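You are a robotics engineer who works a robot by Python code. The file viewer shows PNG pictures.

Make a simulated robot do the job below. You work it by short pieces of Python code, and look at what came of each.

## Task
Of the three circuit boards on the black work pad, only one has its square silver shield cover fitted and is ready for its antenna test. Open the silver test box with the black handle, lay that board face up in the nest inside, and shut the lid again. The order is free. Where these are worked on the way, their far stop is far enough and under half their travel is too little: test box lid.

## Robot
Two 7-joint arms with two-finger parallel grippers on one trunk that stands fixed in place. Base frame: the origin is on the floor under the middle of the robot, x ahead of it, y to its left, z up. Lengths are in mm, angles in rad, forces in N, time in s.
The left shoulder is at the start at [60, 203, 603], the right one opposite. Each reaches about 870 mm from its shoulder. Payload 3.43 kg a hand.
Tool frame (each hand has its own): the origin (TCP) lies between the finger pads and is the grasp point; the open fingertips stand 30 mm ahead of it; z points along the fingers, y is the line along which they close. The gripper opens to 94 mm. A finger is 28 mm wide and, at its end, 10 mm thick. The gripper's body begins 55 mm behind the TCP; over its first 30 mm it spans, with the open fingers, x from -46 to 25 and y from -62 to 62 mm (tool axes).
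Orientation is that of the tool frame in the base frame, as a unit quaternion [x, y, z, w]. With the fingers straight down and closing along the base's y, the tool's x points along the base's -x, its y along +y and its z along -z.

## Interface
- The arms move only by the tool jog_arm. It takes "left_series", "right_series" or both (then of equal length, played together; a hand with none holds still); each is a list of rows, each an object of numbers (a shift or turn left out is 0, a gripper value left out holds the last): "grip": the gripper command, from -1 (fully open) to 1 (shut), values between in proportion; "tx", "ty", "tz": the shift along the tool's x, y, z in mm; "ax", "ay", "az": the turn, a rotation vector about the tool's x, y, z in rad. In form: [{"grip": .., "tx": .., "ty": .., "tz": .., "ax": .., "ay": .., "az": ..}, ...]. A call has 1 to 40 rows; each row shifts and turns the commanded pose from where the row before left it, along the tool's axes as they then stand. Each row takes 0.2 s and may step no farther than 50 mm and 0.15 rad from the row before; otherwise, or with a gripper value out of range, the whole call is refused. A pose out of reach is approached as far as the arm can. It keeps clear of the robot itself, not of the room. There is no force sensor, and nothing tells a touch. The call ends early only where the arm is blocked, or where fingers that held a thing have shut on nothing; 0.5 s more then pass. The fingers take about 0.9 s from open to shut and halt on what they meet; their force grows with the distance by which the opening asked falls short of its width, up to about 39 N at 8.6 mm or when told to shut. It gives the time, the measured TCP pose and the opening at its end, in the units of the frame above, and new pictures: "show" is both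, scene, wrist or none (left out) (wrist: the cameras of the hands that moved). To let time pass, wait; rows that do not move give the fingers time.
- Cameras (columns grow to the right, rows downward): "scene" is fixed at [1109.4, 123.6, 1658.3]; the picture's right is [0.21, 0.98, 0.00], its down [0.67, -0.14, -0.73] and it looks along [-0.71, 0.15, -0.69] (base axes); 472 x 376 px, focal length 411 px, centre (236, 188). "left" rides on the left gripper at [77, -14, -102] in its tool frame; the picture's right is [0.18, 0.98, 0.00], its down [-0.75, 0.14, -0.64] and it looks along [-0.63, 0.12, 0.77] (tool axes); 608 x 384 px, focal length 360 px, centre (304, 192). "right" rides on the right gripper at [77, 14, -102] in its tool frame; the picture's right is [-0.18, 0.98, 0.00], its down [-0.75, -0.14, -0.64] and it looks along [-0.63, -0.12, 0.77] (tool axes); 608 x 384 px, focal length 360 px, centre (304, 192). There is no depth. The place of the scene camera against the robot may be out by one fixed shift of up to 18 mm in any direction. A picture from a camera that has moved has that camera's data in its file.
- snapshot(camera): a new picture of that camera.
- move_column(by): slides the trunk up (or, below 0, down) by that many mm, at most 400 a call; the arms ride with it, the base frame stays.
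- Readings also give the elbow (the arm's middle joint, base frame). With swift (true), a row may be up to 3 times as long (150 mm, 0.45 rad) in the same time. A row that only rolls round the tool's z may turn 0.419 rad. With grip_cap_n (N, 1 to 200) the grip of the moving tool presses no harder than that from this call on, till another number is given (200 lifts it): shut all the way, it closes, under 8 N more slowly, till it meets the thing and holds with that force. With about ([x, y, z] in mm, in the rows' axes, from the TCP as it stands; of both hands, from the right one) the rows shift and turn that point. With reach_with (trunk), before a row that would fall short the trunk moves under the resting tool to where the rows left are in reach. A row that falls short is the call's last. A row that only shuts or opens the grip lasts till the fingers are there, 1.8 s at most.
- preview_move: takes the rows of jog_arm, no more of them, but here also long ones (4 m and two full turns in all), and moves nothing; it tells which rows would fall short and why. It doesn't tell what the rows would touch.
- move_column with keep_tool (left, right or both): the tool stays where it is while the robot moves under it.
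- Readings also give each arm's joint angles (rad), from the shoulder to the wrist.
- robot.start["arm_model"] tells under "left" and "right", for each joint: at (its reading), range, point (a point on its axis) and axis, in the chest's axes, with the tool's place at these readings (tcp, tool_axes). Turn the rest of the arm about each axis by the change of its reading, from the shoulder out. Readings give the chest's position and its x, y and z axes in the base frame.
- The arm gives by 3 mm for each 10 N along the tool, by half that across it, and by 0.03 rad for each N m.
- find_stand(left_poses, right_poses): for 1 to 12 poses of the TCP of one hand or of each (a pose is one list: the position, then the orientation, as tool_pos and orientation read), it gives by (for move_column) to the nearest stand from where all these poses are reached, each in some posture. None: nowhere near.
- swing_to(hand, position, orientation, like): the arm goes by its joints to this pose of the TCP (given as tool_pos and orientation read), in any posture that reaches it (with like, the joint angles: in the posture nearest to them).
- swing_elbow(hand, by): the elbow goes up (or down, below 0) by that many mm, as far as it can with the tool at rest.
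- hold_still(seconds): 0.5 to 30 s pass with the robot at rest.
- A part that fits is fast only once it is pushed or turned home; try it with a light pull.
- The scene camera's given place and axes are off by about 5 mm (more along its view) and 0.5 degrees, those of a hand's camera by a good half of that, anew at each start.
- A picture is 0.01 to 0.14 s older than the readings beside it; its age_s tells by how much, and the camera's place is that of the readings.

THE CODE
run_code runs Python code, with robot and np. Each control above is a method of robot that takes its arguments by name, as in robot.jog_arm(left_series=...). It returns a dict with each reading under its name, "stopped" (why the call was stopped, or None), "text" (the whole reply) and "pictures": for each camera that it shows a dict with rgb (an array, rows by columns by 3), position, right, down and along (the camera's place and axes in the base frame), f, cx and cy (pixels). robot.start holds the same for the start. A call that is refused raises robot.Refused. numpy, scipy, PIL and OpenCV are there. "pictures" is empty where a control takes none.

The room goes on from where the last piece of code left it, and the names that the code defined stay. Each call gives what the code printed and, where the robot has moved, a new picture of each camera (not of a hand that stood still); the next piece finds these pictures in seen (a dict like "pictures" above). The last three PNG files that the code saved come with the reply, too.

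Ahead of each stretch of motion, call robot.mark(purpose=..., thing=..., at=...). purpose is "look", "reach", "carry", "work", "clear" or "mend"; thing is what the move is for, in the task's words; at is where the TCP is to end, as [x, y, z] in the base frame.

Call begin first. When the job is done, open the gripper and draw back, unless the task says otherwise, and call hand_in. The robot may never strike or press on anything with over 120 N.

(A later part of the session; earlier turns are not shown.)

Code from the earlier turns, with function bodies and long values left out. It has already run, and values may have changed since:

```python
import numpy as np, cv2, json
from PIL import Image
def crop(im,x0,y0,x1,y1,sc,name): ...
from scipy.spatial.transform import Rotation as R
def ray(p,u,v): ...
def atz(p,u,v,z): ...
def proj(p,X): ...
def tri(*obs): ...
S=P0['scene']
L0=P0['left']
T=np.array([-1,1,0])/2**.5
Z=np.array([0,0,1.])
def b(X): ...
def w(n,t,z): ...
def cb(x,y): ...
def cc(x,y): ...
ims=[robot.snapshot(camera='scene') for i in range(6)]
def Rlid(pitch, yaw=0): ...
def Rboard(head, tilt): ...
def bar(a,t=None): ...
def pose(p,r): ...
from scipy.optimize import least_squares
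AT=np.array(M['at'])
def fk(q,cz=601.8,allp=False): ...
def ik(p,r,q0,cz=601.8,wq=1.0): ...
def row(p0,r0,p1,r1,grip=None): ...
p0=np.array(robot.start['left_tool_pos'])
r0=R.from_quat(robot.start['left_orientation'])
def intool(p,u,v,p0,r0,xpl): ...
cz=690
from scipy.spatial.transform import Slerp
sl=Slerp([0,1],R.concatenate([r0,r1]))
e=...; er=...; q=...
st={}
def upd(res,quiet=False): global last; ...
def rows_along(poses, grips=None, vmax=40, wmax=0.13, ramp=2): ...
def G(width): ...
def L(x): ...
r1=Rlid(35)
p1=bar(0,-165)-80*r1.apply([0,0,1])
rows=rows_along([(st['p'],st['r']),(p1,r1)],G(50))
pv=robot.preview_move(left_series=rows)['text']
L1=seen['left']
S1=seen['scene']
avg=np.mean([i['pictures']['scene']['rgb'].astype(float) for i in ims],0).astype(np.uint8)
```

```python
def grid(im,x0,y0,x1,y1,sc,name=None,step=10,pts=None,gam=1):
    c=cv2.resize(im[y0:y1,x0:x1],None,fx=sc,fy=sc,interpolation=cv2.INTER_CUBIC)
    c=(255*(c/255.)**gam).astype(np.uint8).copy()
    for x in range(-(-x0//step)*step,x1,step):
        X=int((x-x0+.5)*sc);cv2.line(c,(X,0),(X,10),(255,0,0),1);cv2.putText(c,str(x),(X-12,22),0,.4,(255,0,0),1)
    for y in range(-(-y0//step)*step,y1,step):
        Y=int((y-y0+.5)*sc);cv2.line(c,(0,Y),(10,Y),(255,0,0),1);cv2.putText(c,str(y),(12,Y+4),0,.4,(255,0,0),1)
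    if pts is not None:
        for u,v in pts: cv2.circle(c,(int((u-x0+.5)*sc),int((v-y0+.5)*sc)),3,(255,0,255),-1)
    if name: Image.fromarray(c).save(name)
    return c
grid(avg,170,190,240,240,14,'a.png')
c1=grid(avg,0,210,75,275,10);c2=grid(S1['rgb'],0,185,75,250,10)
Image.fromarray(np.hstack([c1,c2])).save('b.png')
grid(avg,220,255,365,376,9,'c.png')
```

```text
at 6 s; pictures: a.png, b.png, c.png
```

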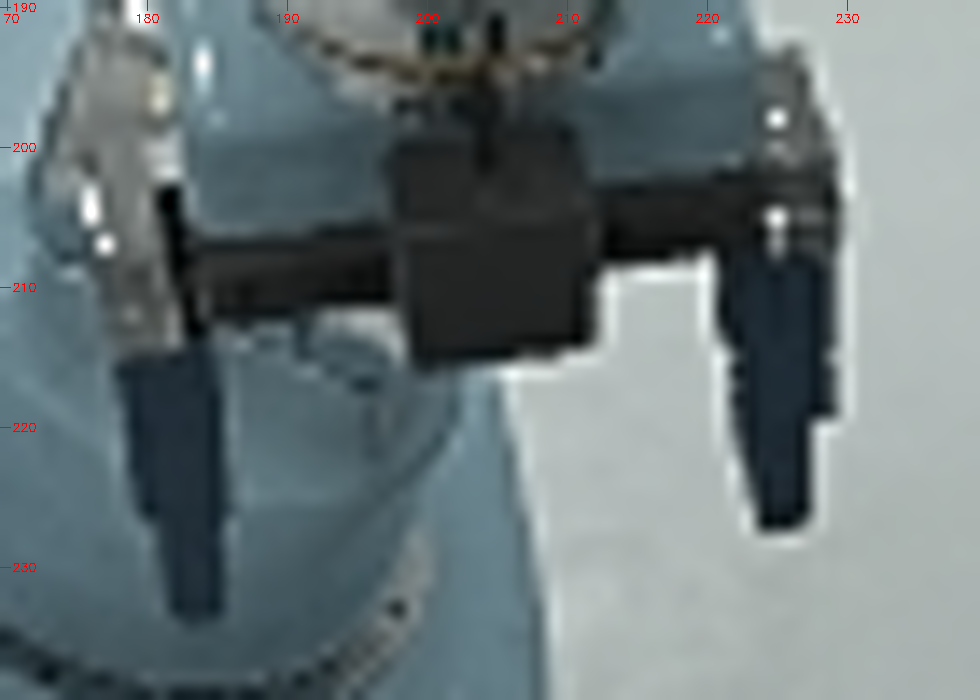

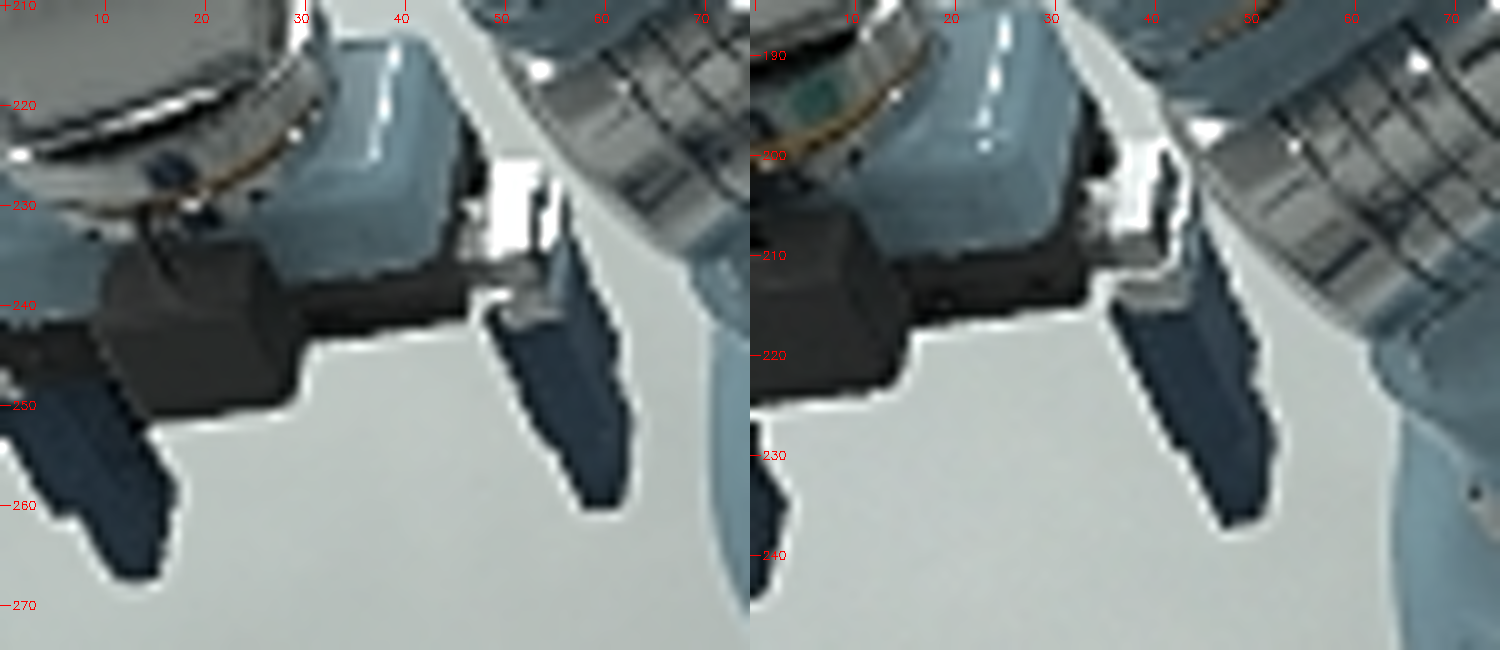

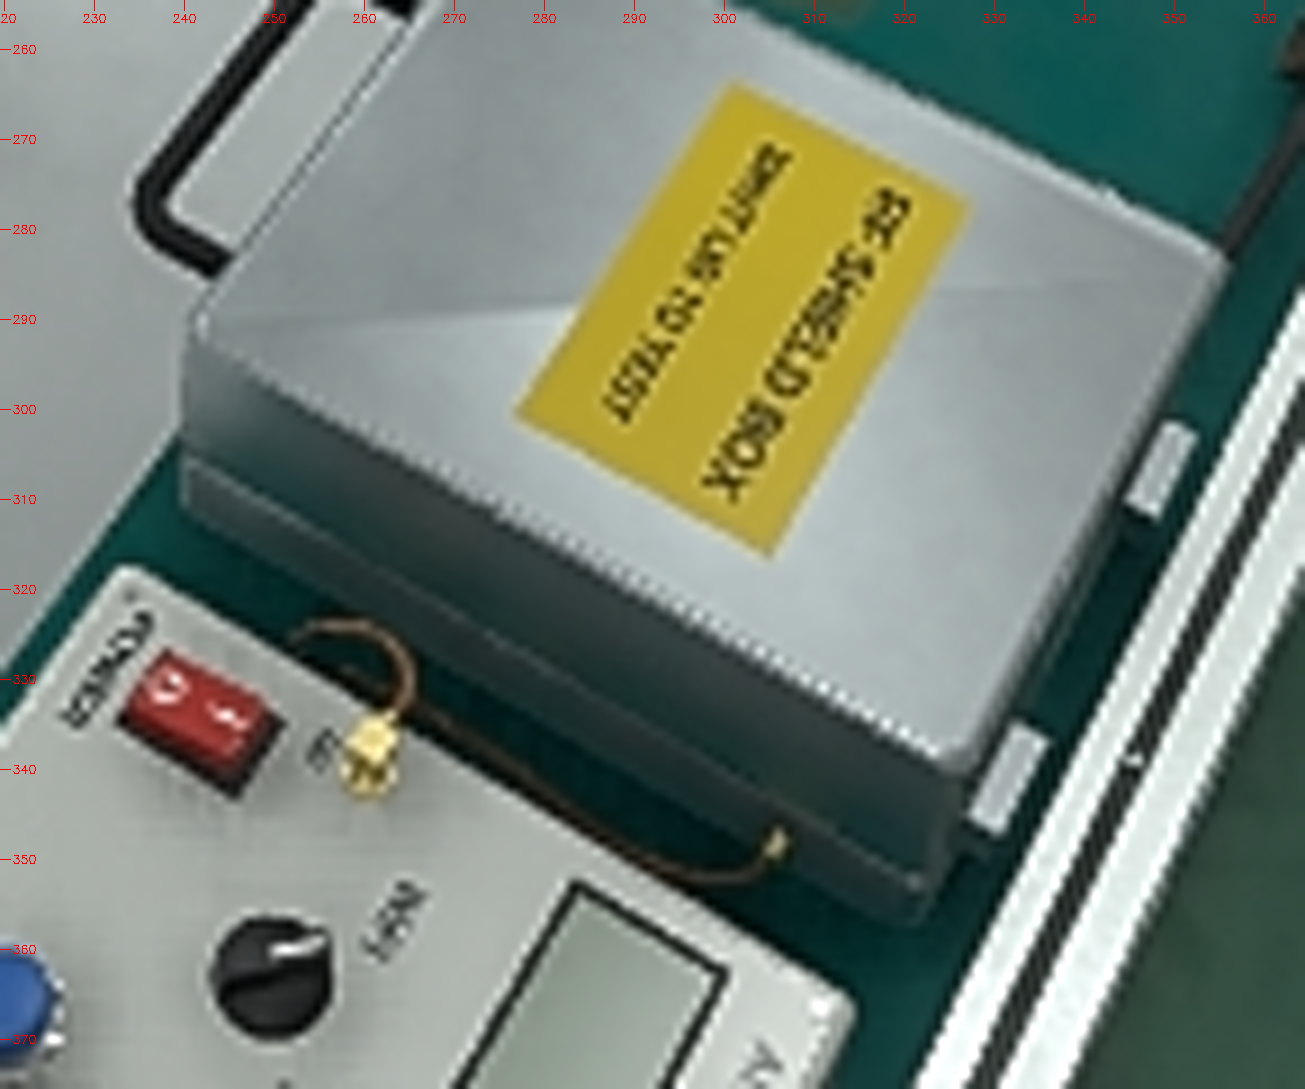

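```python
r_s=R.from_quat([0,1,0,0])
HP={'L0':(p0,r0,L0),'L1':(st['p'].copy(),st['r'],L1)}
par=dict(sx=(0,11),sy=(0,11),sz=(0,11),sa=(0,.007),sb=(0,.007),sc=(0,.007),lx=(0,2.5),ly=(0,2.5),lz=(0,2.5),la=(0,.005),lb=(0,.005),lc=(0,.005),
 ft=(30,2),fy=(0,1.5),fw=(14,.7),n0=(590,50),n1=(805,50),t0=(-250,50),t1=(-85,50),zt=(760,50),zs=(785,50),zl=(840,50),hn=(560,50),hz=(820,50),hw=(48,20),en=(585,50),yaw=(0,.02),eyaw=(0,.02),gn=(815,50),gw=(50,20))
free={}
def cams(v):
    C={}
    Rs=R.from_rotvec([v['sa'],v['sb'],v['sc']])
    C['S']=dict(S,position=S['position']+[v['sx'],v['sy'],v['sz']],**{k:Rs.apply(S[k]) for k in('right','down','along')})
    for k,(p,r,c) in HP.items():
        Rl=R.from_rotvec(r.apply([v['la'],v['lb'],v['lc']]))
        C[k]=dict(c,position=c['position']+r.apply([v['lx'],v['ly'],v['lz']]),**{j:Rl.apply(c[j]) for j in('right','down','along')})
    return C
def bx(v,n,t,z,key='yaw'): return w(n-v[key]*(t+170),t+v[key]*(n-700),z)
def lineres(c,A,B,uvs):
    a,bb=proj(c,A),proj(c,B);d=(bb-a)/np.linalg.norm(bb-a);return [ (u-a[0])*d[1]-(vv-a[1])*d[0] for u,vv in uvs]
l1=lambda x,y:(220+x/5,y/5); sb=lambda x,y:(220+x/10,235+y/10); sc_=lambda x,y:(220+x/9,255+y/9)
match={'O':[('S',sc_(170,687)),('L1',l1(514,1054))],'I':[('S',sc_(228,716)),('L1',l1(568,1020))],'lab':[('S',sc_(772,561)),('L1',l1(972,486))],'sma':[('S',sc_(371,752)),('L1',l1(673,912))]}
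extra=[]
def resid(v):
    C=cams(v);o=[];ft,fy,fw=v['ft'],v['fy'],v['fw']
    def pt(c,X,uv,s=1):o.extend((proj(C[c],X)-uv)/s)
    def ln(c,A,B,uvs,s=1):o.extend(np.array(lineres(C[c],A,B,uvs))/s)
    p1_,r1_,_=HP['L1']
    for tp,uv in [([fw,35+fy,ft],(237.8,235.2)),([-fw,35+fy,ft],(230.7,243.5)),([fw,-25-fy,ft],(225.7,242.8)),([-fw,-25-fy,ft],(219.4,249.7))]:pt('S',p1_+r1_.apply(tp),uv,.6)
    for P_,tp,uv in [(p0,[-fw,52+fy,ft],(226,228)),(p0,[-fw,-52-fy,ft],(184,234.5)),([425.7,-203.6,856.3],[-fw,52+fy,ft],(60.3,261.2)),([425.7,-203.6,856.3],[-fw,-52-fy,ft],(13.5,268.2)),([424.9,-202.7,944.1],[-fw,52+fy,ft],(49.3,237.7))]:pt('S',P_+r_s.apply(tp),uv,.6)
    for tp,uv in [([fw,25+fy,ft],l1(790,550)),([-fw,25+fy,ft],l1(697,835)),([fw,-25-fy,ft],l1(125,436))]:pt('L1',p1_+r1_.apply(tp),uv,2)
    for tp,uv in [([fw,47+fy,ft],(431.5,119)),([-fw,47+fy,ft],(407.2,173.5)),([fw,-47-fy,ft],(184.5,77.5)),([-fw,-47-fy,ft],(186.5,139))]:pt('L0',p0+r0.apply(tp),uv,2)
    B=lambda n,t,z:bx(v,n,t,z);n0,n1,t0,t1,zt,zs,zl,hn,hz,hw=[v[k] for k in 'n0 n1 t0 t1 zt zs zl hn hz hw'.split()];tc=(t0+t1)/2
    E0,E1=bx(v,v['en'],-300,zt,'eyaw'),bx(v,v['en'],-50,zt,'eyaw')
    ln('S',E0,E1,[sb(0,945),sb(200,680),sb(620,100),sb(688,0),(300,219.2),(364.3,130)],.6)
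    ln('L1',E0,E1,[l1(113,0),l1(87,420)]);ln('L0',E0,E1,[(293,252),(483,162),(608,103.7)])
    A_,B_=B(hn,tc-hw,hz),B(hn,tc+hw,hz)
    ln('S',A_,B_,[sb(185,388),sb(325,205)],.5);ln('L1',A_,B_,[l1(457,0),l1(353,600)]);ln('L0',A_,B_,[(400,241.5),(420,234.6)],1.5)
    ln('S',A_,B(n0,tc-hw,hz),[sb(235,490)],.5);ln('S',B_,B(n0,tc+hw,hz),[sb(450,202)],.5);pt('L1',B(n0,tc-hw,hz),l1(474,648))
    # base bottom front, seam, vertical edges, top
    ln('L1',B(n0,t0,zt),B(n0,tc,zt),[l1(186,0),l1(135,600)],2);ln('L0',B(n0,t0,zt),B(n0,tc,zt),[(330,245),(416,207)],2)
    ln('L1',B(n0,t0,zs),B(n0,tc,zs),[l1(378,0),l1(282,680)],1.5)
    ln('L1',B(n0+1.5,t0+1.5,zs),B(n0+1.5,t0+1.5,zl),[l1(160,665),l1(520,868)],1.5)
    ln('L1',B(n0+1,t0,zl-1),B(n0+1,tc,zl-1),[l1(817,0),l1(575,820)],2)
    ln('S',B(n0+1,t0,zl-1),B(n0+1,t1,zl-1),[sb(250,500),sb(530,112)],.6)
    ln('S',B(n0,t1-1,zl-1),B(n1,t1-1,zl-1),[sc_(735,0),sc_(1200,238)],.6)
    ln('S',B(n0,t0+1,zl-1),B(n1,t0+1,zl-1),[sc_(300,393),sc_(850,703)],.6)
    ln('S',B(n1-1,t0,zl-1),B(n1-1,t1,zl-1),[sc_(1205,295),sc_(990,725)],.7)
    ln('S',B(n0,t0,zs),B(n1,t0,zs),[sc_(200,458),sc_(900,872)],.6)
    ln('S',B(n0,t0,zt),B(n1,t0,zt),[sc_(200,520),sc_(890,918)],1)
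    ln('S',B(n0+1.5,t0+1.5,zt),B(n0+1.5,t0+1.5,zl),[sc_(182,400)],.6)
    pt('S',B(v['gn'],tc+v['gw'],zs),sc_(1162,470),.8);pt('S',B(v['gn'],tc-v['gw'],zs),sc_(1008,779),.8)
    for k,ob in match.items():
        for c,uv in ob: pt(c,np.array([v[k+'x'],v[k+'y'],v[k+'z']]),uv,.6 if c=='S' else 1.2)
    for f in extra:f(v,pt,ln,B)
    return o
def solve():
    global V,C
    C_=cams({k:p[0] for k,p in par.items()})
    for k,ob in match.items():
        if k+'x' not in par:
            X,_=tri(*[(C_[c],*uv) for c,uv in ob])
            for a,x in zip('xyz',X):par[k+a]=(x,200)
    ks=list(par);m=np.array([par[k][0] for k in ks],float);sg=np.array([par[k][1] for k in ks],float)
    s=least_squares(lambda x:np.r_[resid(dict(zip(ks,m+x*sg))),x],np.zeros(len(ks)))
    V=dict(zip(ks,m+s.x*sg));sd=np.sqrt(np.diag(np.linalg.inv(s.jac.T@s.jac)))*sg;C=cams(V)
    print(', '.join(f'{k} {V[k]:.3f}±{e:.3f}' if sg[i]<.1 else f'{k} {V[k]:.1f}±{e:.1f}' for i,(k,e) in enumerate(zip(ks,sd)) if k[:-1] not in match))
    print({k:b([V[k+a] for a in 'xyz']).tolist() for k in match});print(s.fun[:-len(ks)].round(1))
solve()
```

```text
sx -0.5±4.3, sy 11.8±4.9, sz -16.1±3.7, sa 0.009±0.004, sb -0.003±0.005, sc 0.004±0.003, lx -5.3±0.9, ly 0.2±0.7, lz 2.2±1.1, la -0.002±0.004, lb 0.006±0.004, lc 0.001±0.003, ft 30.0±0.9, fy 1.1±0.4, fw 13.8±0.3, n0 612.4±1.1, n1 826.2±1.7, t0 -252.3±1.0, t1 -84.2±1.4, zt 748.4±1.2, zs 780.4±1.2, zl 836.5±1.0, hn 576.6±1.0, hz 813.2±0.8, hw 50.8±0.9, en 600.7±1.0, yaw 0.007±0.005, eyaw 0.004±0.004, gn 831.2±1.8, gw 49.9±1.5
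{'O': [658.6, -327.1, 819.2], 'I': [674.8, -326.7, 822.0], 'lab': [765.9, -228.6, 837.0], 'sma': [708.4, -316.2, 824.7]}
[ 0.5  0.   1.6 -1.3  0.3 -0.8  0.3 -0.2  0.1  0.1 -0.2 -0.  -0.   0.4
  0.   0.8  0.7  0.2 -0.3  0.1 -0.6 -0.3 -0.2  0.2 -0.1  0.5 -0.4  0.5
  0.2 -0.   0.   1.   0.1 -1.  -1.  -0.4 -0.1  0.3  0.9  0.5 -0.4  0.3
 -0.1 -0.1 -0.1 -0.1 -0.3  0.9 -0.1  0.8 -0.2  0.4 -0.5 -0.9 -0.9 -0.3
 -1.1  0.3 -0.5 -0.4 -0.7  0.1  0.3 -0.2  0.5  0.9 -0.8  0.2  0.3  0.2
 -0.2  0.5 -0.8  0.5  1.3  0.  -0.1  0.1 -0.   0.1 -0.6  0.1  0.3 -0.4
 -0.4  0.1  0.2 -0.3  0.1 -0.1 -0.1  0.1  0.4 -0.2 -0.3  0.4]
at 6 s; pictures: none, as the robot has not moved
```

```python
HG=np.array([831,780.5]);HB=np.array([576.5,813.3]);TH=-152
r2=Rlid(30);p2=bar(0)-15*r2.apply([0,0,1])
robot.mark(purpose='reach',thing='black handle of the test box lid',at=L(p2))
rm=Rlid(32);pm=p2-35*rm.apply([0,0,1])-4*T
rows=rows_along([(st['p'],st['r']),(pm,rm),(p2,r2)],[G(50),G(34),G(34)],vmax=25)
upd(robot.jog_arm(left_series=rows));print(st['p']-p2,(st['r']*r2.inv()).as_rotvec())
```

```text
stopped None t 7.1 p [505.  292.1 820.1] bench [ 563.6 -150.5  820.1] w 33.2 q [-0.393  0.038 -0.047  2.082 -1.51   1.148  0.236] cz 689.3 elbow [ 291.5  141.1 1019.8]
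[-0.942  1.119 -0.7  ] [0.003 0.006 0.002]
at 7 s; pictures: scene, left
```

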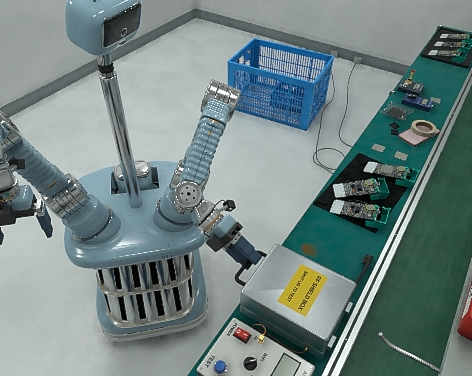

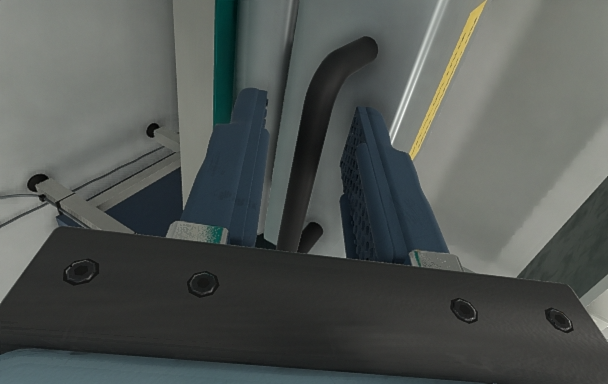

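```python
L2=seen['left'];HP['L2']=(st['p'].copy(),st['r'],L2)
match['lab2']=[('S',sc_(972,205)),('L2',(487,1))]
match['lab3']=[('S',sc_(735,79)),('L2',(471,12.5))]
def e2(v,pt,ln,B):
    n0,t0,t1,zt,zs,zl,hn,hz,hw=[v[k] for k in 'n0 t0 t1 zt zs zl hn hz hw'.split()];tc=(t0+t1)/2
    pt('L2',B(n0,tc+hw,hz),(365.5,49.5),1.5);pt('L2',B(n0,tc-hw,hz),(314.5,230.5),1.5)
    ln('L2',B(hn,tc-hw,hz),B(hn,tc+hw,hz),[(319.5,100),(287.5,248)],1.5)
    ln('L2',bx(v,v['en'],-300,zt,'eyaw'),bx(v,v['en'],-100,zt,'eyaw'),[(215.5,0),(214,120)],1.5)
    ln('L2',B(n0+1,t0,zl-1),B(n0+1,tc,zl-1),[(443,0),(395,150)],2)
extra.append(e2);solve()
tc=(V['t0']+V['t1'])/2
grid(L2['rgb'],180,0,500,280,4,'a.png',20,pts=[proj(C['L2'],bx(V,V['hn'],t,V['hz']))-.5 for t in np.linspace(tc-V['hw'],tc+V['hw'],11)]+[proj(C['L2'],bx(V,V['n0'],t,V['hz']))-.5 for t in (tc-V['hw'],tc+V['hw'])])
print(st['r'].inv().apply(bx(V,V['hn'],-150,V['hz'])-st['p']))
def lidpose(a):
    r=Rlid(np.interp(a,[0,35,100,115],[30,30,4,-4]),np.interp(a,[40,100],[0,18]));return bar(a)-15*r.apply([0,0,1]),r
TH=-150.5
q=st['q']
for a in range(0,116,10):
    p,r=lidpose(a);q,e,er=ik(p,r,q,st['cz']);print(a,q,round(e,1),round(er,3),np.linalg.norm(p-205*r.apply([0,0,1])-[61,203,690]))
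rows=rows_along([(st['p'],st['r'])]+[lidpose(a) for a in range(2,111,2)],vmax=22)
print(len(rows),robot.preview_move(left_series=rows)['text'])
```

```text
sx -1.5±4.2, sy 11.8±4.6, sz -16.2±3.5, sa 0.008±0.004, sb -0.004±0.005, sc 0.004±0.003, lx -5.5±0.7, ly 0.4±0.6, lz 2.6±1.0, la -0.003±0.003, lb 0.006±0.003, lc 0.003±0.003, ft 29.9±0.8, fy 1.0±0.4, fw 13.7±0.3, n0 611.7±1.0, n1 825.6±1.6, t0 -252.4±0.9, t1 -84.8±1.0, zt 748.9±1.0, zs 780.9±1.0, zl 836.8±0.6, hn 576.4±0.9, hz 813.6±0.6, hw 50.5±0.5, en 600.4±1.0, yaw 0.008±0.004, eyaw 0.004±0.003, gn 830.7±1.8, gw 49.8±1.5
{'O': [658.1, -327.0, 819.2], 'I': [674.2, -326.6, 822.0], 'lab': [765.3, -228.8, 837.1], 'sma': [707.9, -316.1, 824.7], 'lab2': [763.9, -108.9, 837.0], 'lab3': [695.2, -108.4, 836.9]}
[ 0.5  0.1  1.7 -1.2  0.5 -0.8  0.5 -0.2  0.2  0.1  0.  -0.1 -0.1  0.5
  0.   0.9  0.5  0.2 -0.3  0.1 -0.6 -0.3 -0.3  0.3  0.   0.4 -0.3  0.4
  0.1  0.1 -0.   1.2  0.  -1.  -1.  -0.4 -0.1  0.4  0.9  0.6 -0.2  0.2
 -0.3 -0.1 -0.1  0.1  0.1  1.1  0.   0.7  0.1  0.5 -0.1 -1.1 -0.9 -0.4
 -1.2  0.2 -0.4 -0.1 -0.5 -0.   0.4 -0.3  0.3  1.1 -0.6  0.2  0.2  0.1
 -0.1  0.4 -1.   0.5  1.2 -0.1 -0.1  0.1 -0.   0.1 -0.6  0.1  0.4 -0.5
 -0.4  0.1  0.3 -0.3 -0.1  0.   0.  -0.   0.4 -0.1 -0.3  0.3  0.3 -0.5
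 -0.2  0.1 -0.1  0.1  0.  -0.   0.3 -0.1  0.5 -0.6 -0.5 -0.7  0.4 -0.3
  2.1 -2.8]
[-0.517  0.684 14.188]
0 [-0.391  0.042 -0.049  2.082 -1.514  1.143  0.24 ] 0.0 0.0 396.3635690991322
10 [-0.399  0.021 -0.04   1.959 -1.445  1.172  0.087] 0.0 0.0 428.140575613315
20 [-0.396  0.028 -0.041  1.813 -1.389  1.189 -0.063] 0.0 0.0 464.03363386268256
30 [-0.381  0.061 -0.051  1.645 -1.337  1.192 -0.211] 0.0 0.0 502.1948457459062
40 [-0.356  0.109 -0.066  1.489 -1.326  1.169 -0.32 ] 0.0 0.0 534.36685078945
50 [-0.309  0.136 -0.088  1.384 -1.328  1.049 -0.401] 0.0 0.0 554.2274307798604
60 [-0.244  0.181 -0.109  1.272 -1.304  0.906 -0.482] 0.0 0.0 573.7382089107767
70 [-0.156  0.245 -0.119  1.152 -1.254  0.753 -0.569] 0.0 0.0 592.7011162642028
80 [-0.044  0.327 -0.103  1.019 -1.176  0.601 -0.672] 0.0 0.0 611.1108816584253
90 [ 0.091  0.431 -0.039  0.865 -1.077  0.468 -0.809] 0.0 0.0 629.0692456598886
100 [ 0.239  0.57   0.104  0.667 -0.966  0.376 -1.018] 0.0 0.0 646.7051123976943
110 [ 0.307  0.784  0.23   0.36  -0.901  0.332 -1.238] 0.0 0.0 661.5203818601311
25 every row is in reach
at 7 s; pictures: scene, a.png
```

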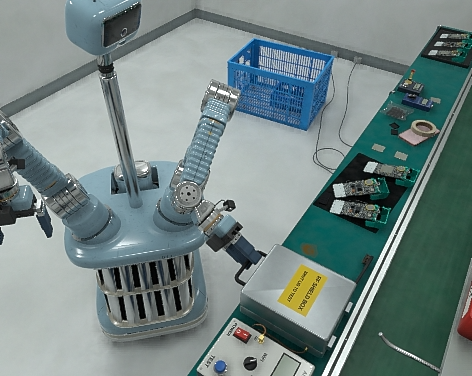

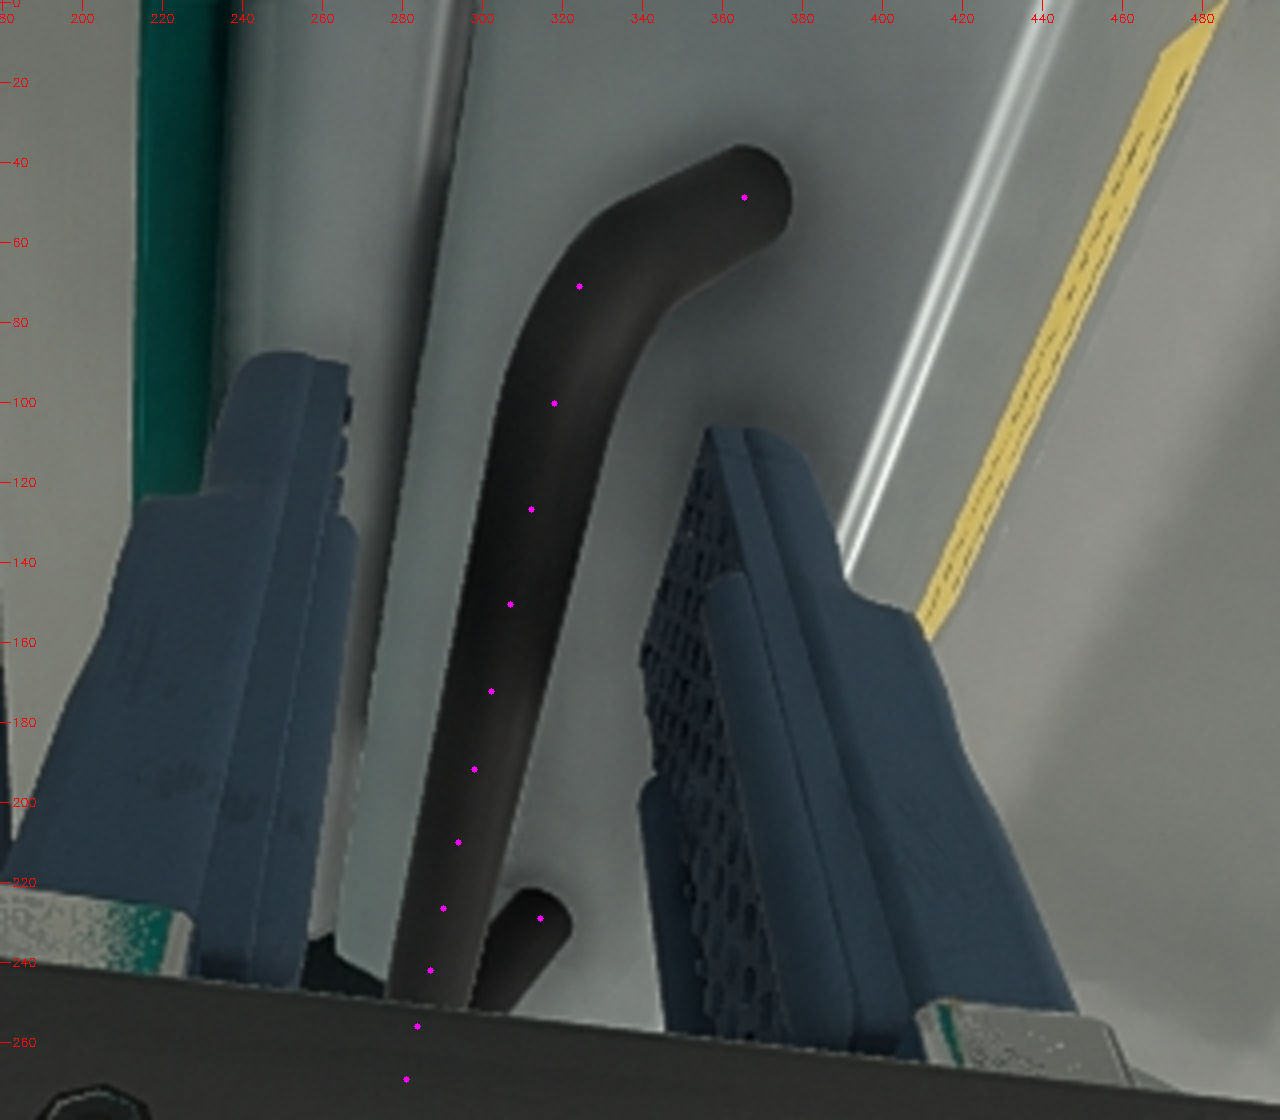

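```python
robot.mark(purpose='work',thing='test box lid (open it by the black handle)',at=L(lidpose(45)[0]))
rows=[{'grip':1}]+rows_along([(st['p'],st['r'])]+[lidpose(a) for a in range(3,46,2)],vmax=24)
upd(robot.jog_arm(left_series=rows,grip_cap_n=20))
p,r=lidpose(45);print(b(st['p']-p),(st['r']*r.inv()).as_rotvec())
```

```text
stopped None t 10.9 p [571.6 360.6 990.6] bench [ 659.2 -149.2  990.6] w 9.7 q [-0.333  0.11  -0.068  1.438 -1.319  1.119 -0.375] cz 689.2 elbow [ 301.2  116.9 1016.9]
[-1.6  0.9  0.4] [-0.004  0.007 -0.004]
at 11 s; pictures: scene, left
```

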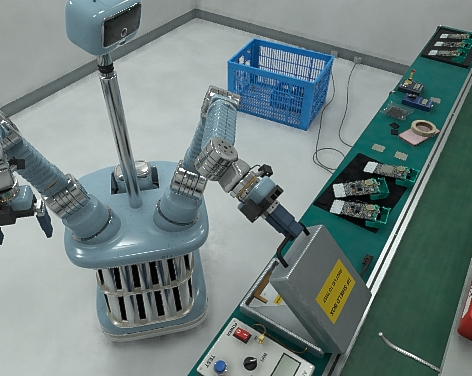

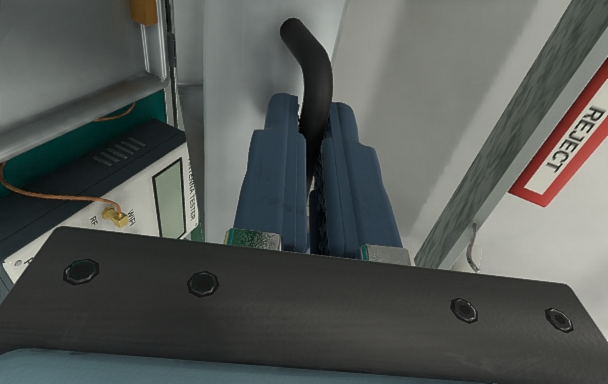

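```python
def reg(name):
    global C
    HP[name]=(st['p'].copy(),st['r'],seen['left']);C=cams(V);SC[name]=seen['scene']['rgb']
SC={}
reg('L3')
def lidpt(n,t,z,a,v=None):
    v=v or V;a=np.radians(a);dn,dz=n-v['gn'],z-v['zs']
    return bx(v,v['gn']+dn*np.cos(a)+dz*np.sin(a),t,v['zs']-dn*np.sin(a)+dz*np.cos(a))
def lidpts(a):
    return [lidpt(V['hn'],t,V['hz'],a) for t in np.linspace(tc-V['hw'],tc+V['hw'],6)]+[lidpt(V['n0'],t,V['hz'],a) for t in (tc-V['hw'],tc+V['hw'])]+[lidpt(n,t,837,a) for n in(695.6,764.6) for t in(-108.7,-229)]+[lidpt(n,t,z,a) for n in(V['n0'],V['n1']) for t in(V['t0'],V['t1']) for z in(V['zs'],V['zl'])]
grid(seen['left']['rgb'],0,0,420,280,3,'a.png',20,pts=proj(C['L3'],lidpts(45))-.5)
grid(seen['scene']['rgb'],220,180,400,376,6,'b.png',20,pts=proj(C['S'],lidpts(45))-.5)
```

```text
at 11 s; pictures: a.png, b.png
```

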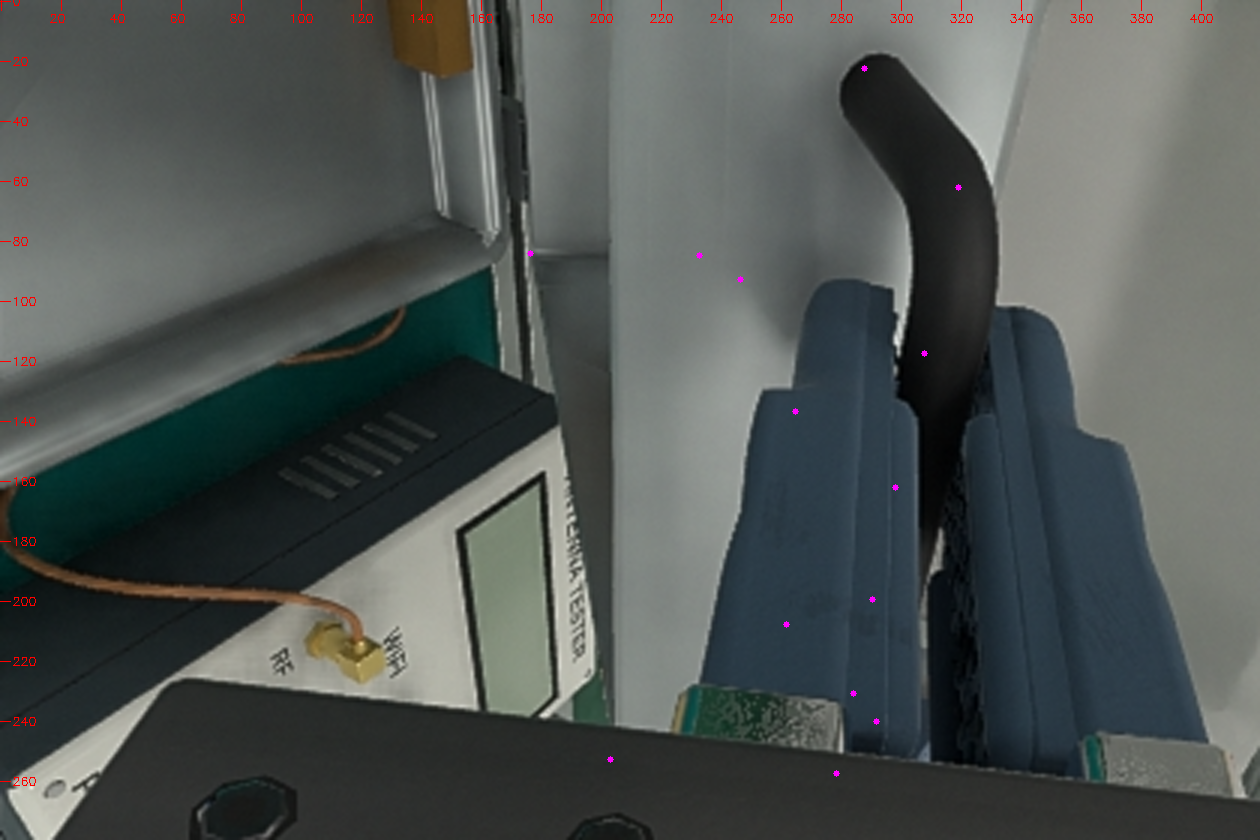

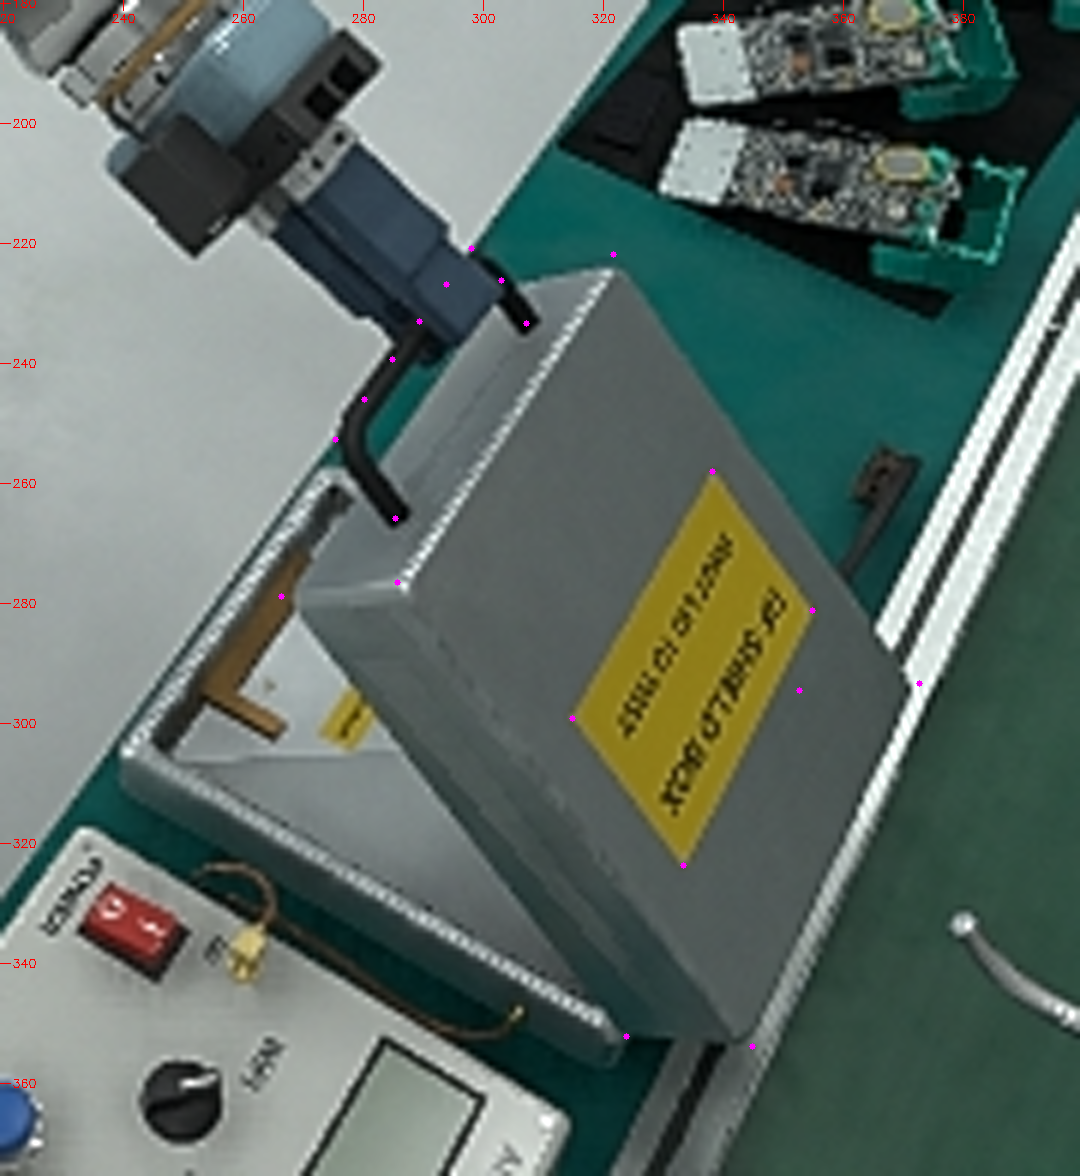

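```python
robot.mark(purpose='work',thing='test box lid (open it by the black handle)',at=L(lidpose(88)[0]))
rows=rows_along([(st['p'],st['r'])]+[lidpose(a) for a in range(48,89,2)],vmax=22)
upd(robot.jog_arm(left_series=rows,grip_cap_n=14))
p,r=lidpose(88);print(b(st['p']-p),(st['r']*r.inv()).as_rotvec())
def snap(name):
    global seen
    seen={c:robot.snapshot(camera=c)['pictures'][c] for c in('left','scene')};reg(name)
snap('L4')
grid(seen['left']['rgb'],0,0,420,280,3,'a.png',20,pts=proj(C['L4'],lidpts(88))-.5)
grid(seen['scene']['rgb'],220,160,472,376,5,'b.png',20,pts=proj(C['S'],lidpts(88))-.5)
```

```text
stopped None t 13.5 p [ 698.5  491.  1037.7] bench [ 841.1 -146.7 1037.7] w 9.8 q [ 0.047  0.396 -0.082  0.909 -1.079  0.49  -0.792] cz 690.2 elbow [383.4  67.7 970.3]
[ 0.6  0.  -0.5] [ 0.001  0.006 -0.001]
at 14 s; pictures: scene, left, a.png, b.png
```

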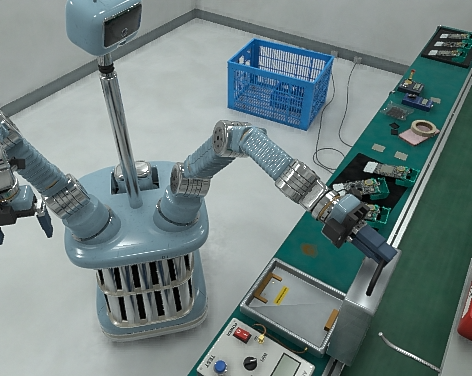

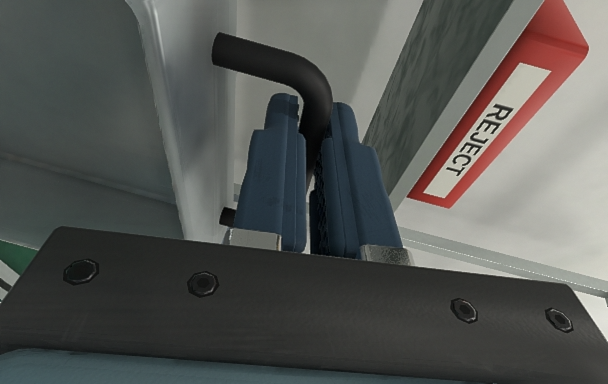

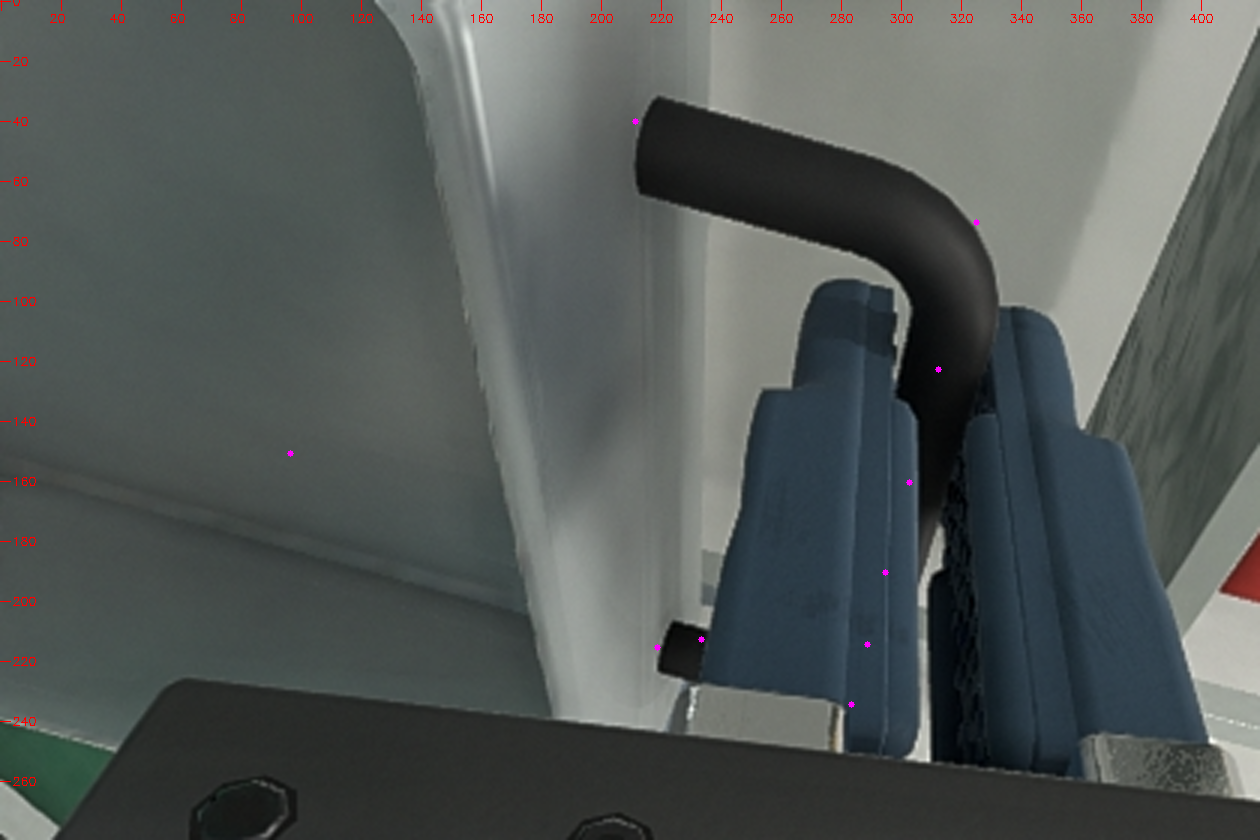

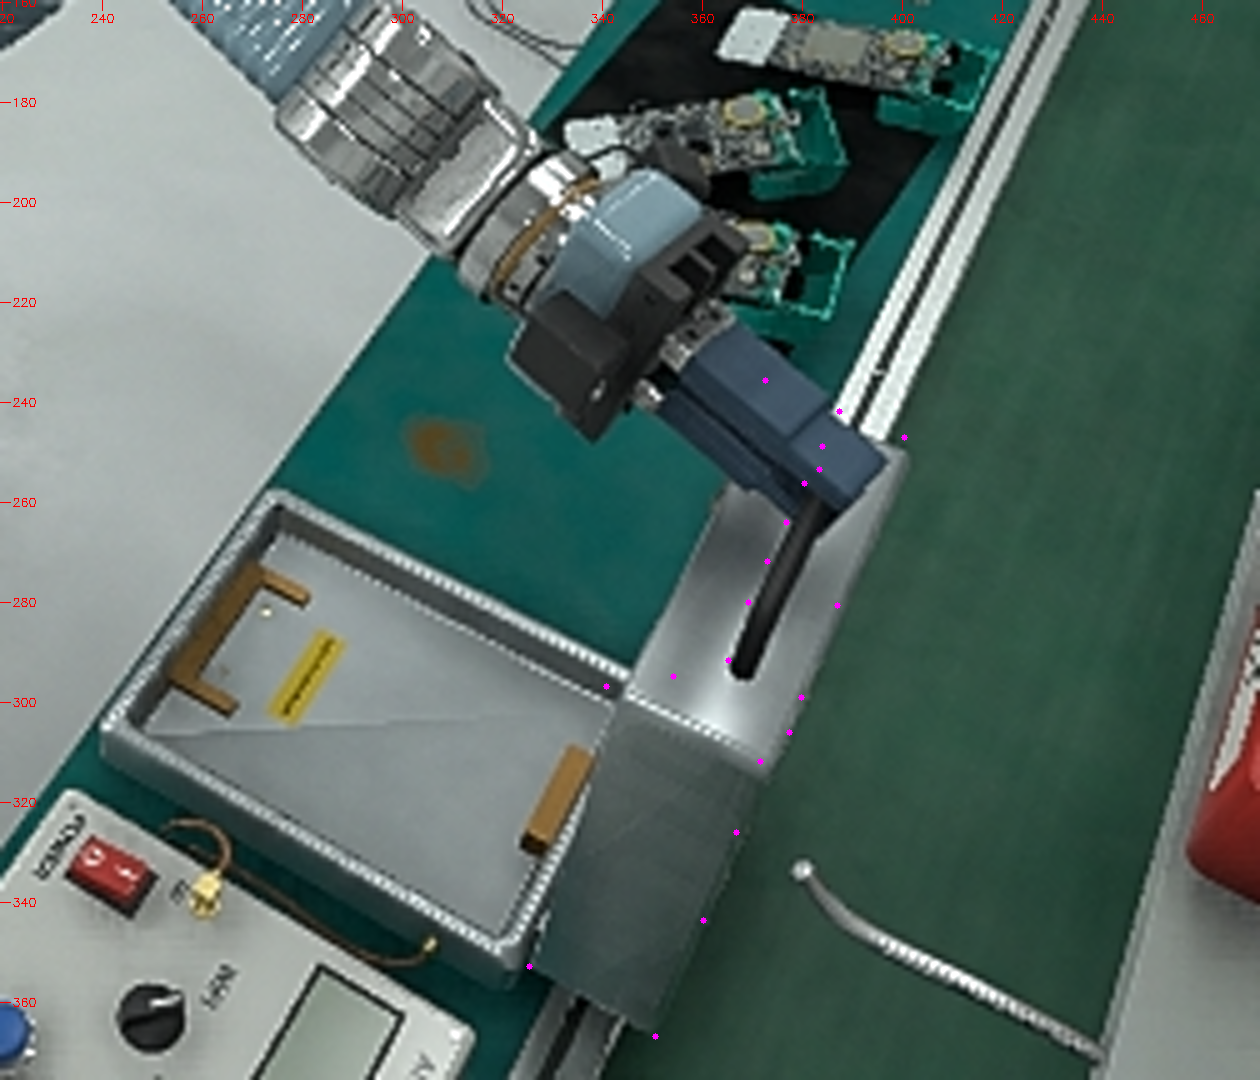

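```python
robot.mark(purpose='work',thing='test box lid (open it by the black handle)',at=L(lidpose(98)[0]))
rows=rows_along([(st['p'],st['r'])]+[lidpose(a) for a in range(90,99,2)],vmax=9,ramp=1)
upd(robot.jog_arm(left_series=rows,grip_cap_n=10))
p,r=lidpose(98);print(b(st['p']-p),(st['r']*r.inv()).as_rotvec())
snap('L5')
grid(seen['left']['rgb'],0,0,420,280,3,'a.png',20,pts=proj(C['L5'],lidpts(99))-.5)
grid(seen['scene']['rgb'],220,160,472,376,5,'b.png',20,pts=proj(C['S'],lidpts(99))-.5)
```

```text
stopped None t 15.2 p [ 726.6  520.6 1031.4] bench [ 881.9 -145.7 1031.4] w 10.1 q [ 0.18   0.51   0.007  0.75  -0.976  0.368 -0.946] cz 690.3 elbow [417.9  55.2 945. ]
[-2.7  0.4  2.2] [ 0.006 -0.005  0.002]
at 15 s; pictures: scene, left, a.png, b.png
```

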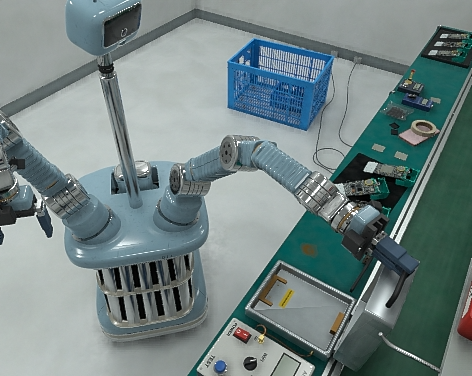

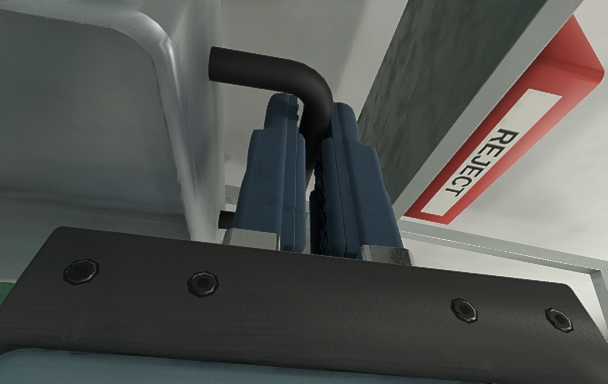

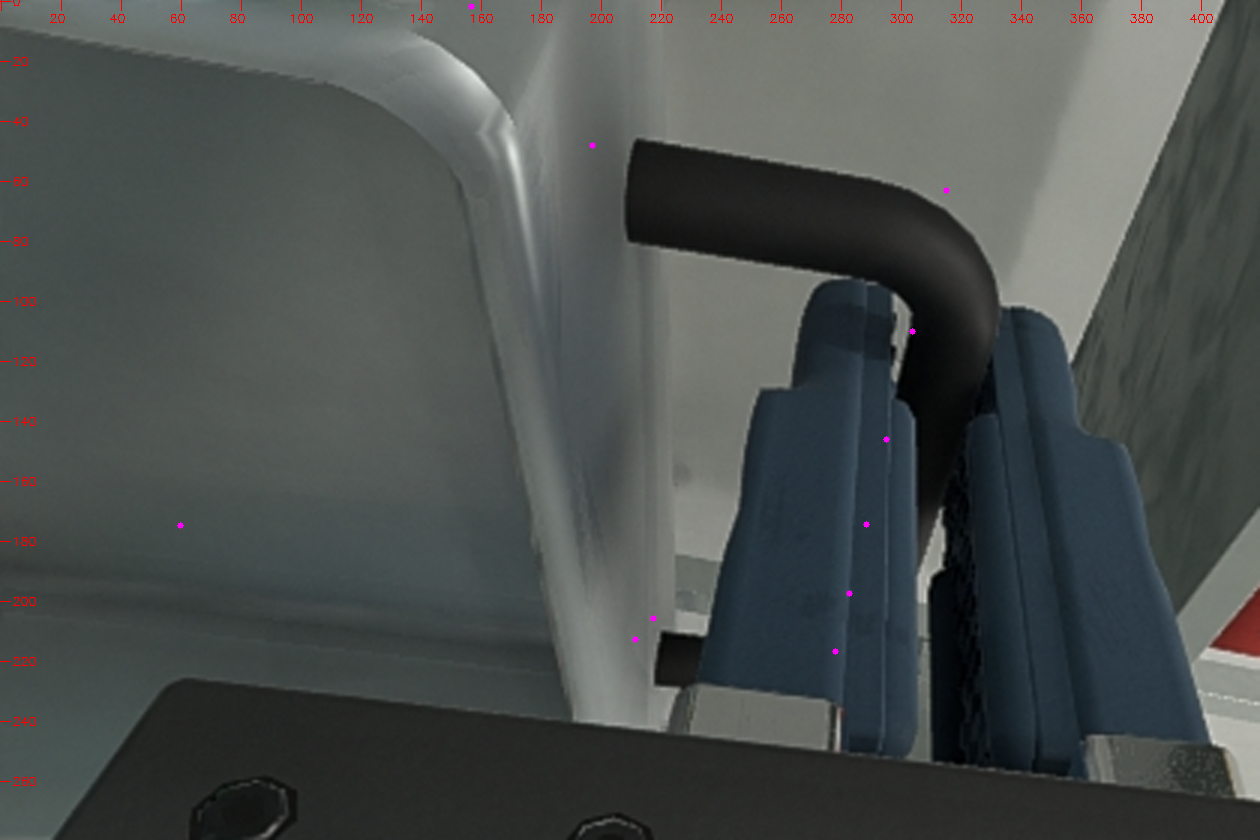

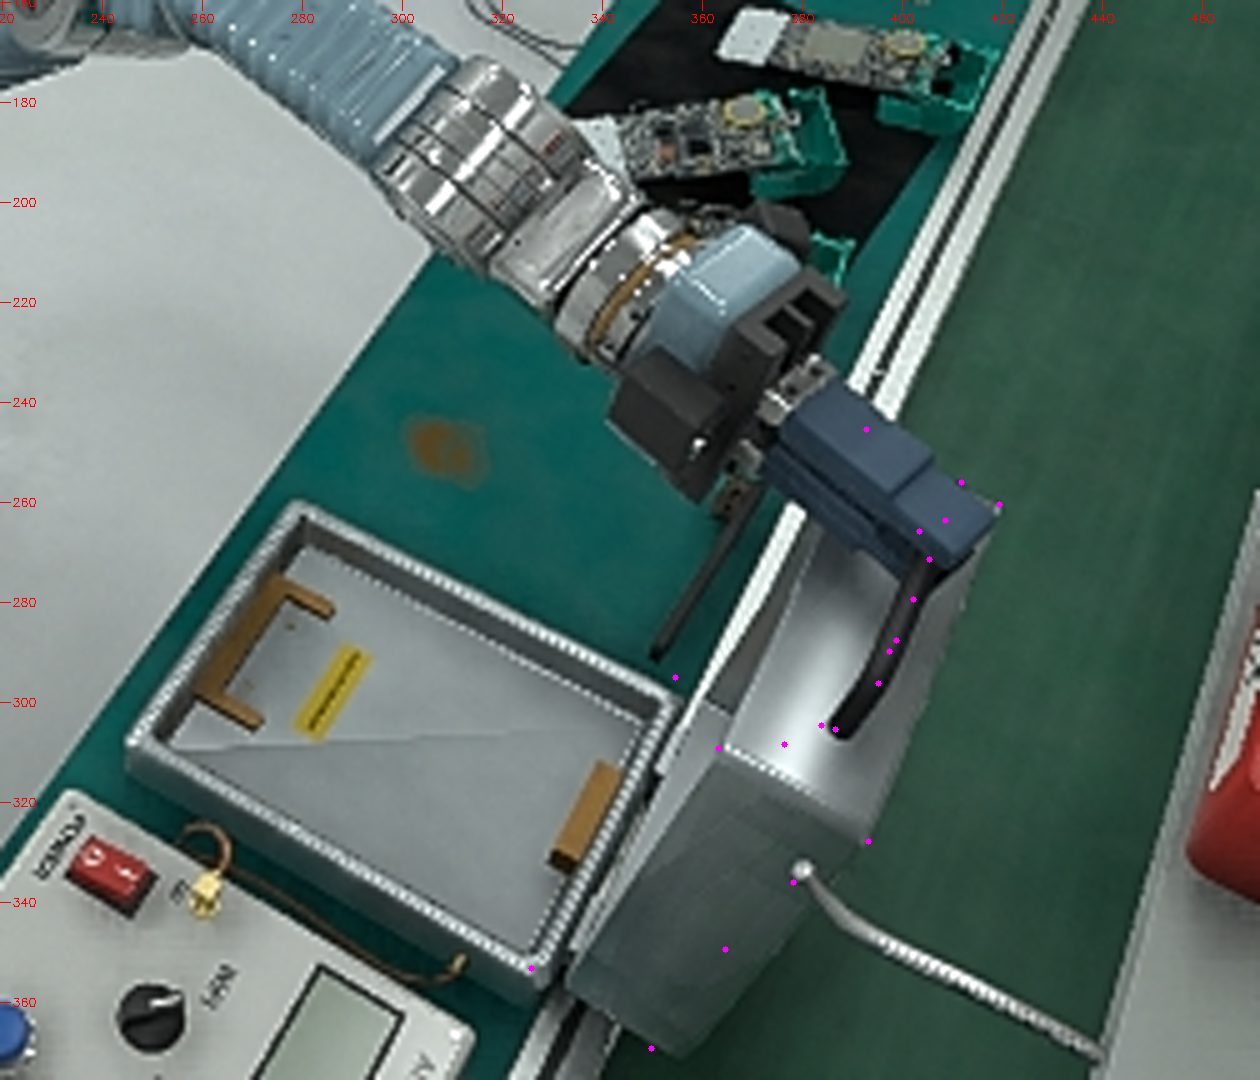

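```python
avg5=np.mean([robot.snapshot(camera='scene')['pictures']['scene']['rgb'].astype(float) for i in range(6)],0).astype(np.uint8)
def sbx(n,t,z,d): return bx(V,n+d[0]-d[2]*(t+170),t+d[1]+d[2]*(n-720),z)
def slid(n,t,z,a,d):
    a=np.radians(a);dn,dz=n-V['gn'],z-V['zs']
    return sbx(V['gn']+dn*np.cos(a)+dz*np.sin(a),t,V['zs']-dn*np.sin(a)+dz*np.cos(a),d)
g4=cv2.cvtColor(SC['L4'],cv2.COLOR_RGB2GRAY);g5=cv2.cvtColor(avg5,cv2.COLOR_RGB2GRAY)
pts=np.float32([[255,296],[272,275],[281,295],[327,328],[321,348],[244,305]]);zs_=[765,765,755,768,780,780]
nx,_,_=cv2.calcOpticalFlowPyrLK(g4,g5,pts,pts+np.float32([5,3]),winSize=(9,9),maxLevel=0,flags=cv2.OPTFLOW_USE_INITIAL_FLOW)
for a_,b_,z in zip(pts,nx,zs_):print(b(atz(C['S'],*b_,z)-atz(C['S'],*a_,z)))
for nm,d,ob in(('L4',(0,0,0),[(216,48),(222,216)]),('L5',(13.5,0,0),[(210,63),(219,219.5)])):
    s=least_squares(lambda x:np.r_[proj(C[nm],slid(V['n0'],tc+V['hw'],V['hz'],x[0],(d[0],x[1],0))+Z*x[2])-ob[0],proj(C[nm],slid(V['n0'],tc-V['hw'],V['hz'],x[0],(d[0],x[1],0))+Z*x[2])-ob[1]],[90,0,0]);print(nm,s.x,s.fun)
grid(avg5,235,250,365,370,9,'a.png',10)
grid(avg5,350,150,430,200,14,'b.png',10)
print('rail',b(atz(C['S'],377,261,750)),b(atz(C['S'],323,375,750)))
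```

```text
[14.4  0.6  0. ]
[15.3 -0.1  0. ]
[14.3  2.8  0. ]
[14.4 -0.3  0. ]
[14.  -0.2  0. ]
[14.   0.3  0. ]
L4 [88.616 -3.799  0.715] [ 0.253 -0.008 -0.437  0.014]
L5 [95.011 -3.03  -0.163] [ 0.125 -0.007 -0.223  0.012]
rail [838.6  73.6 750. ] [ 843.5 -280.   750. ]
at 15 s; pictures: a.png, b.png
```

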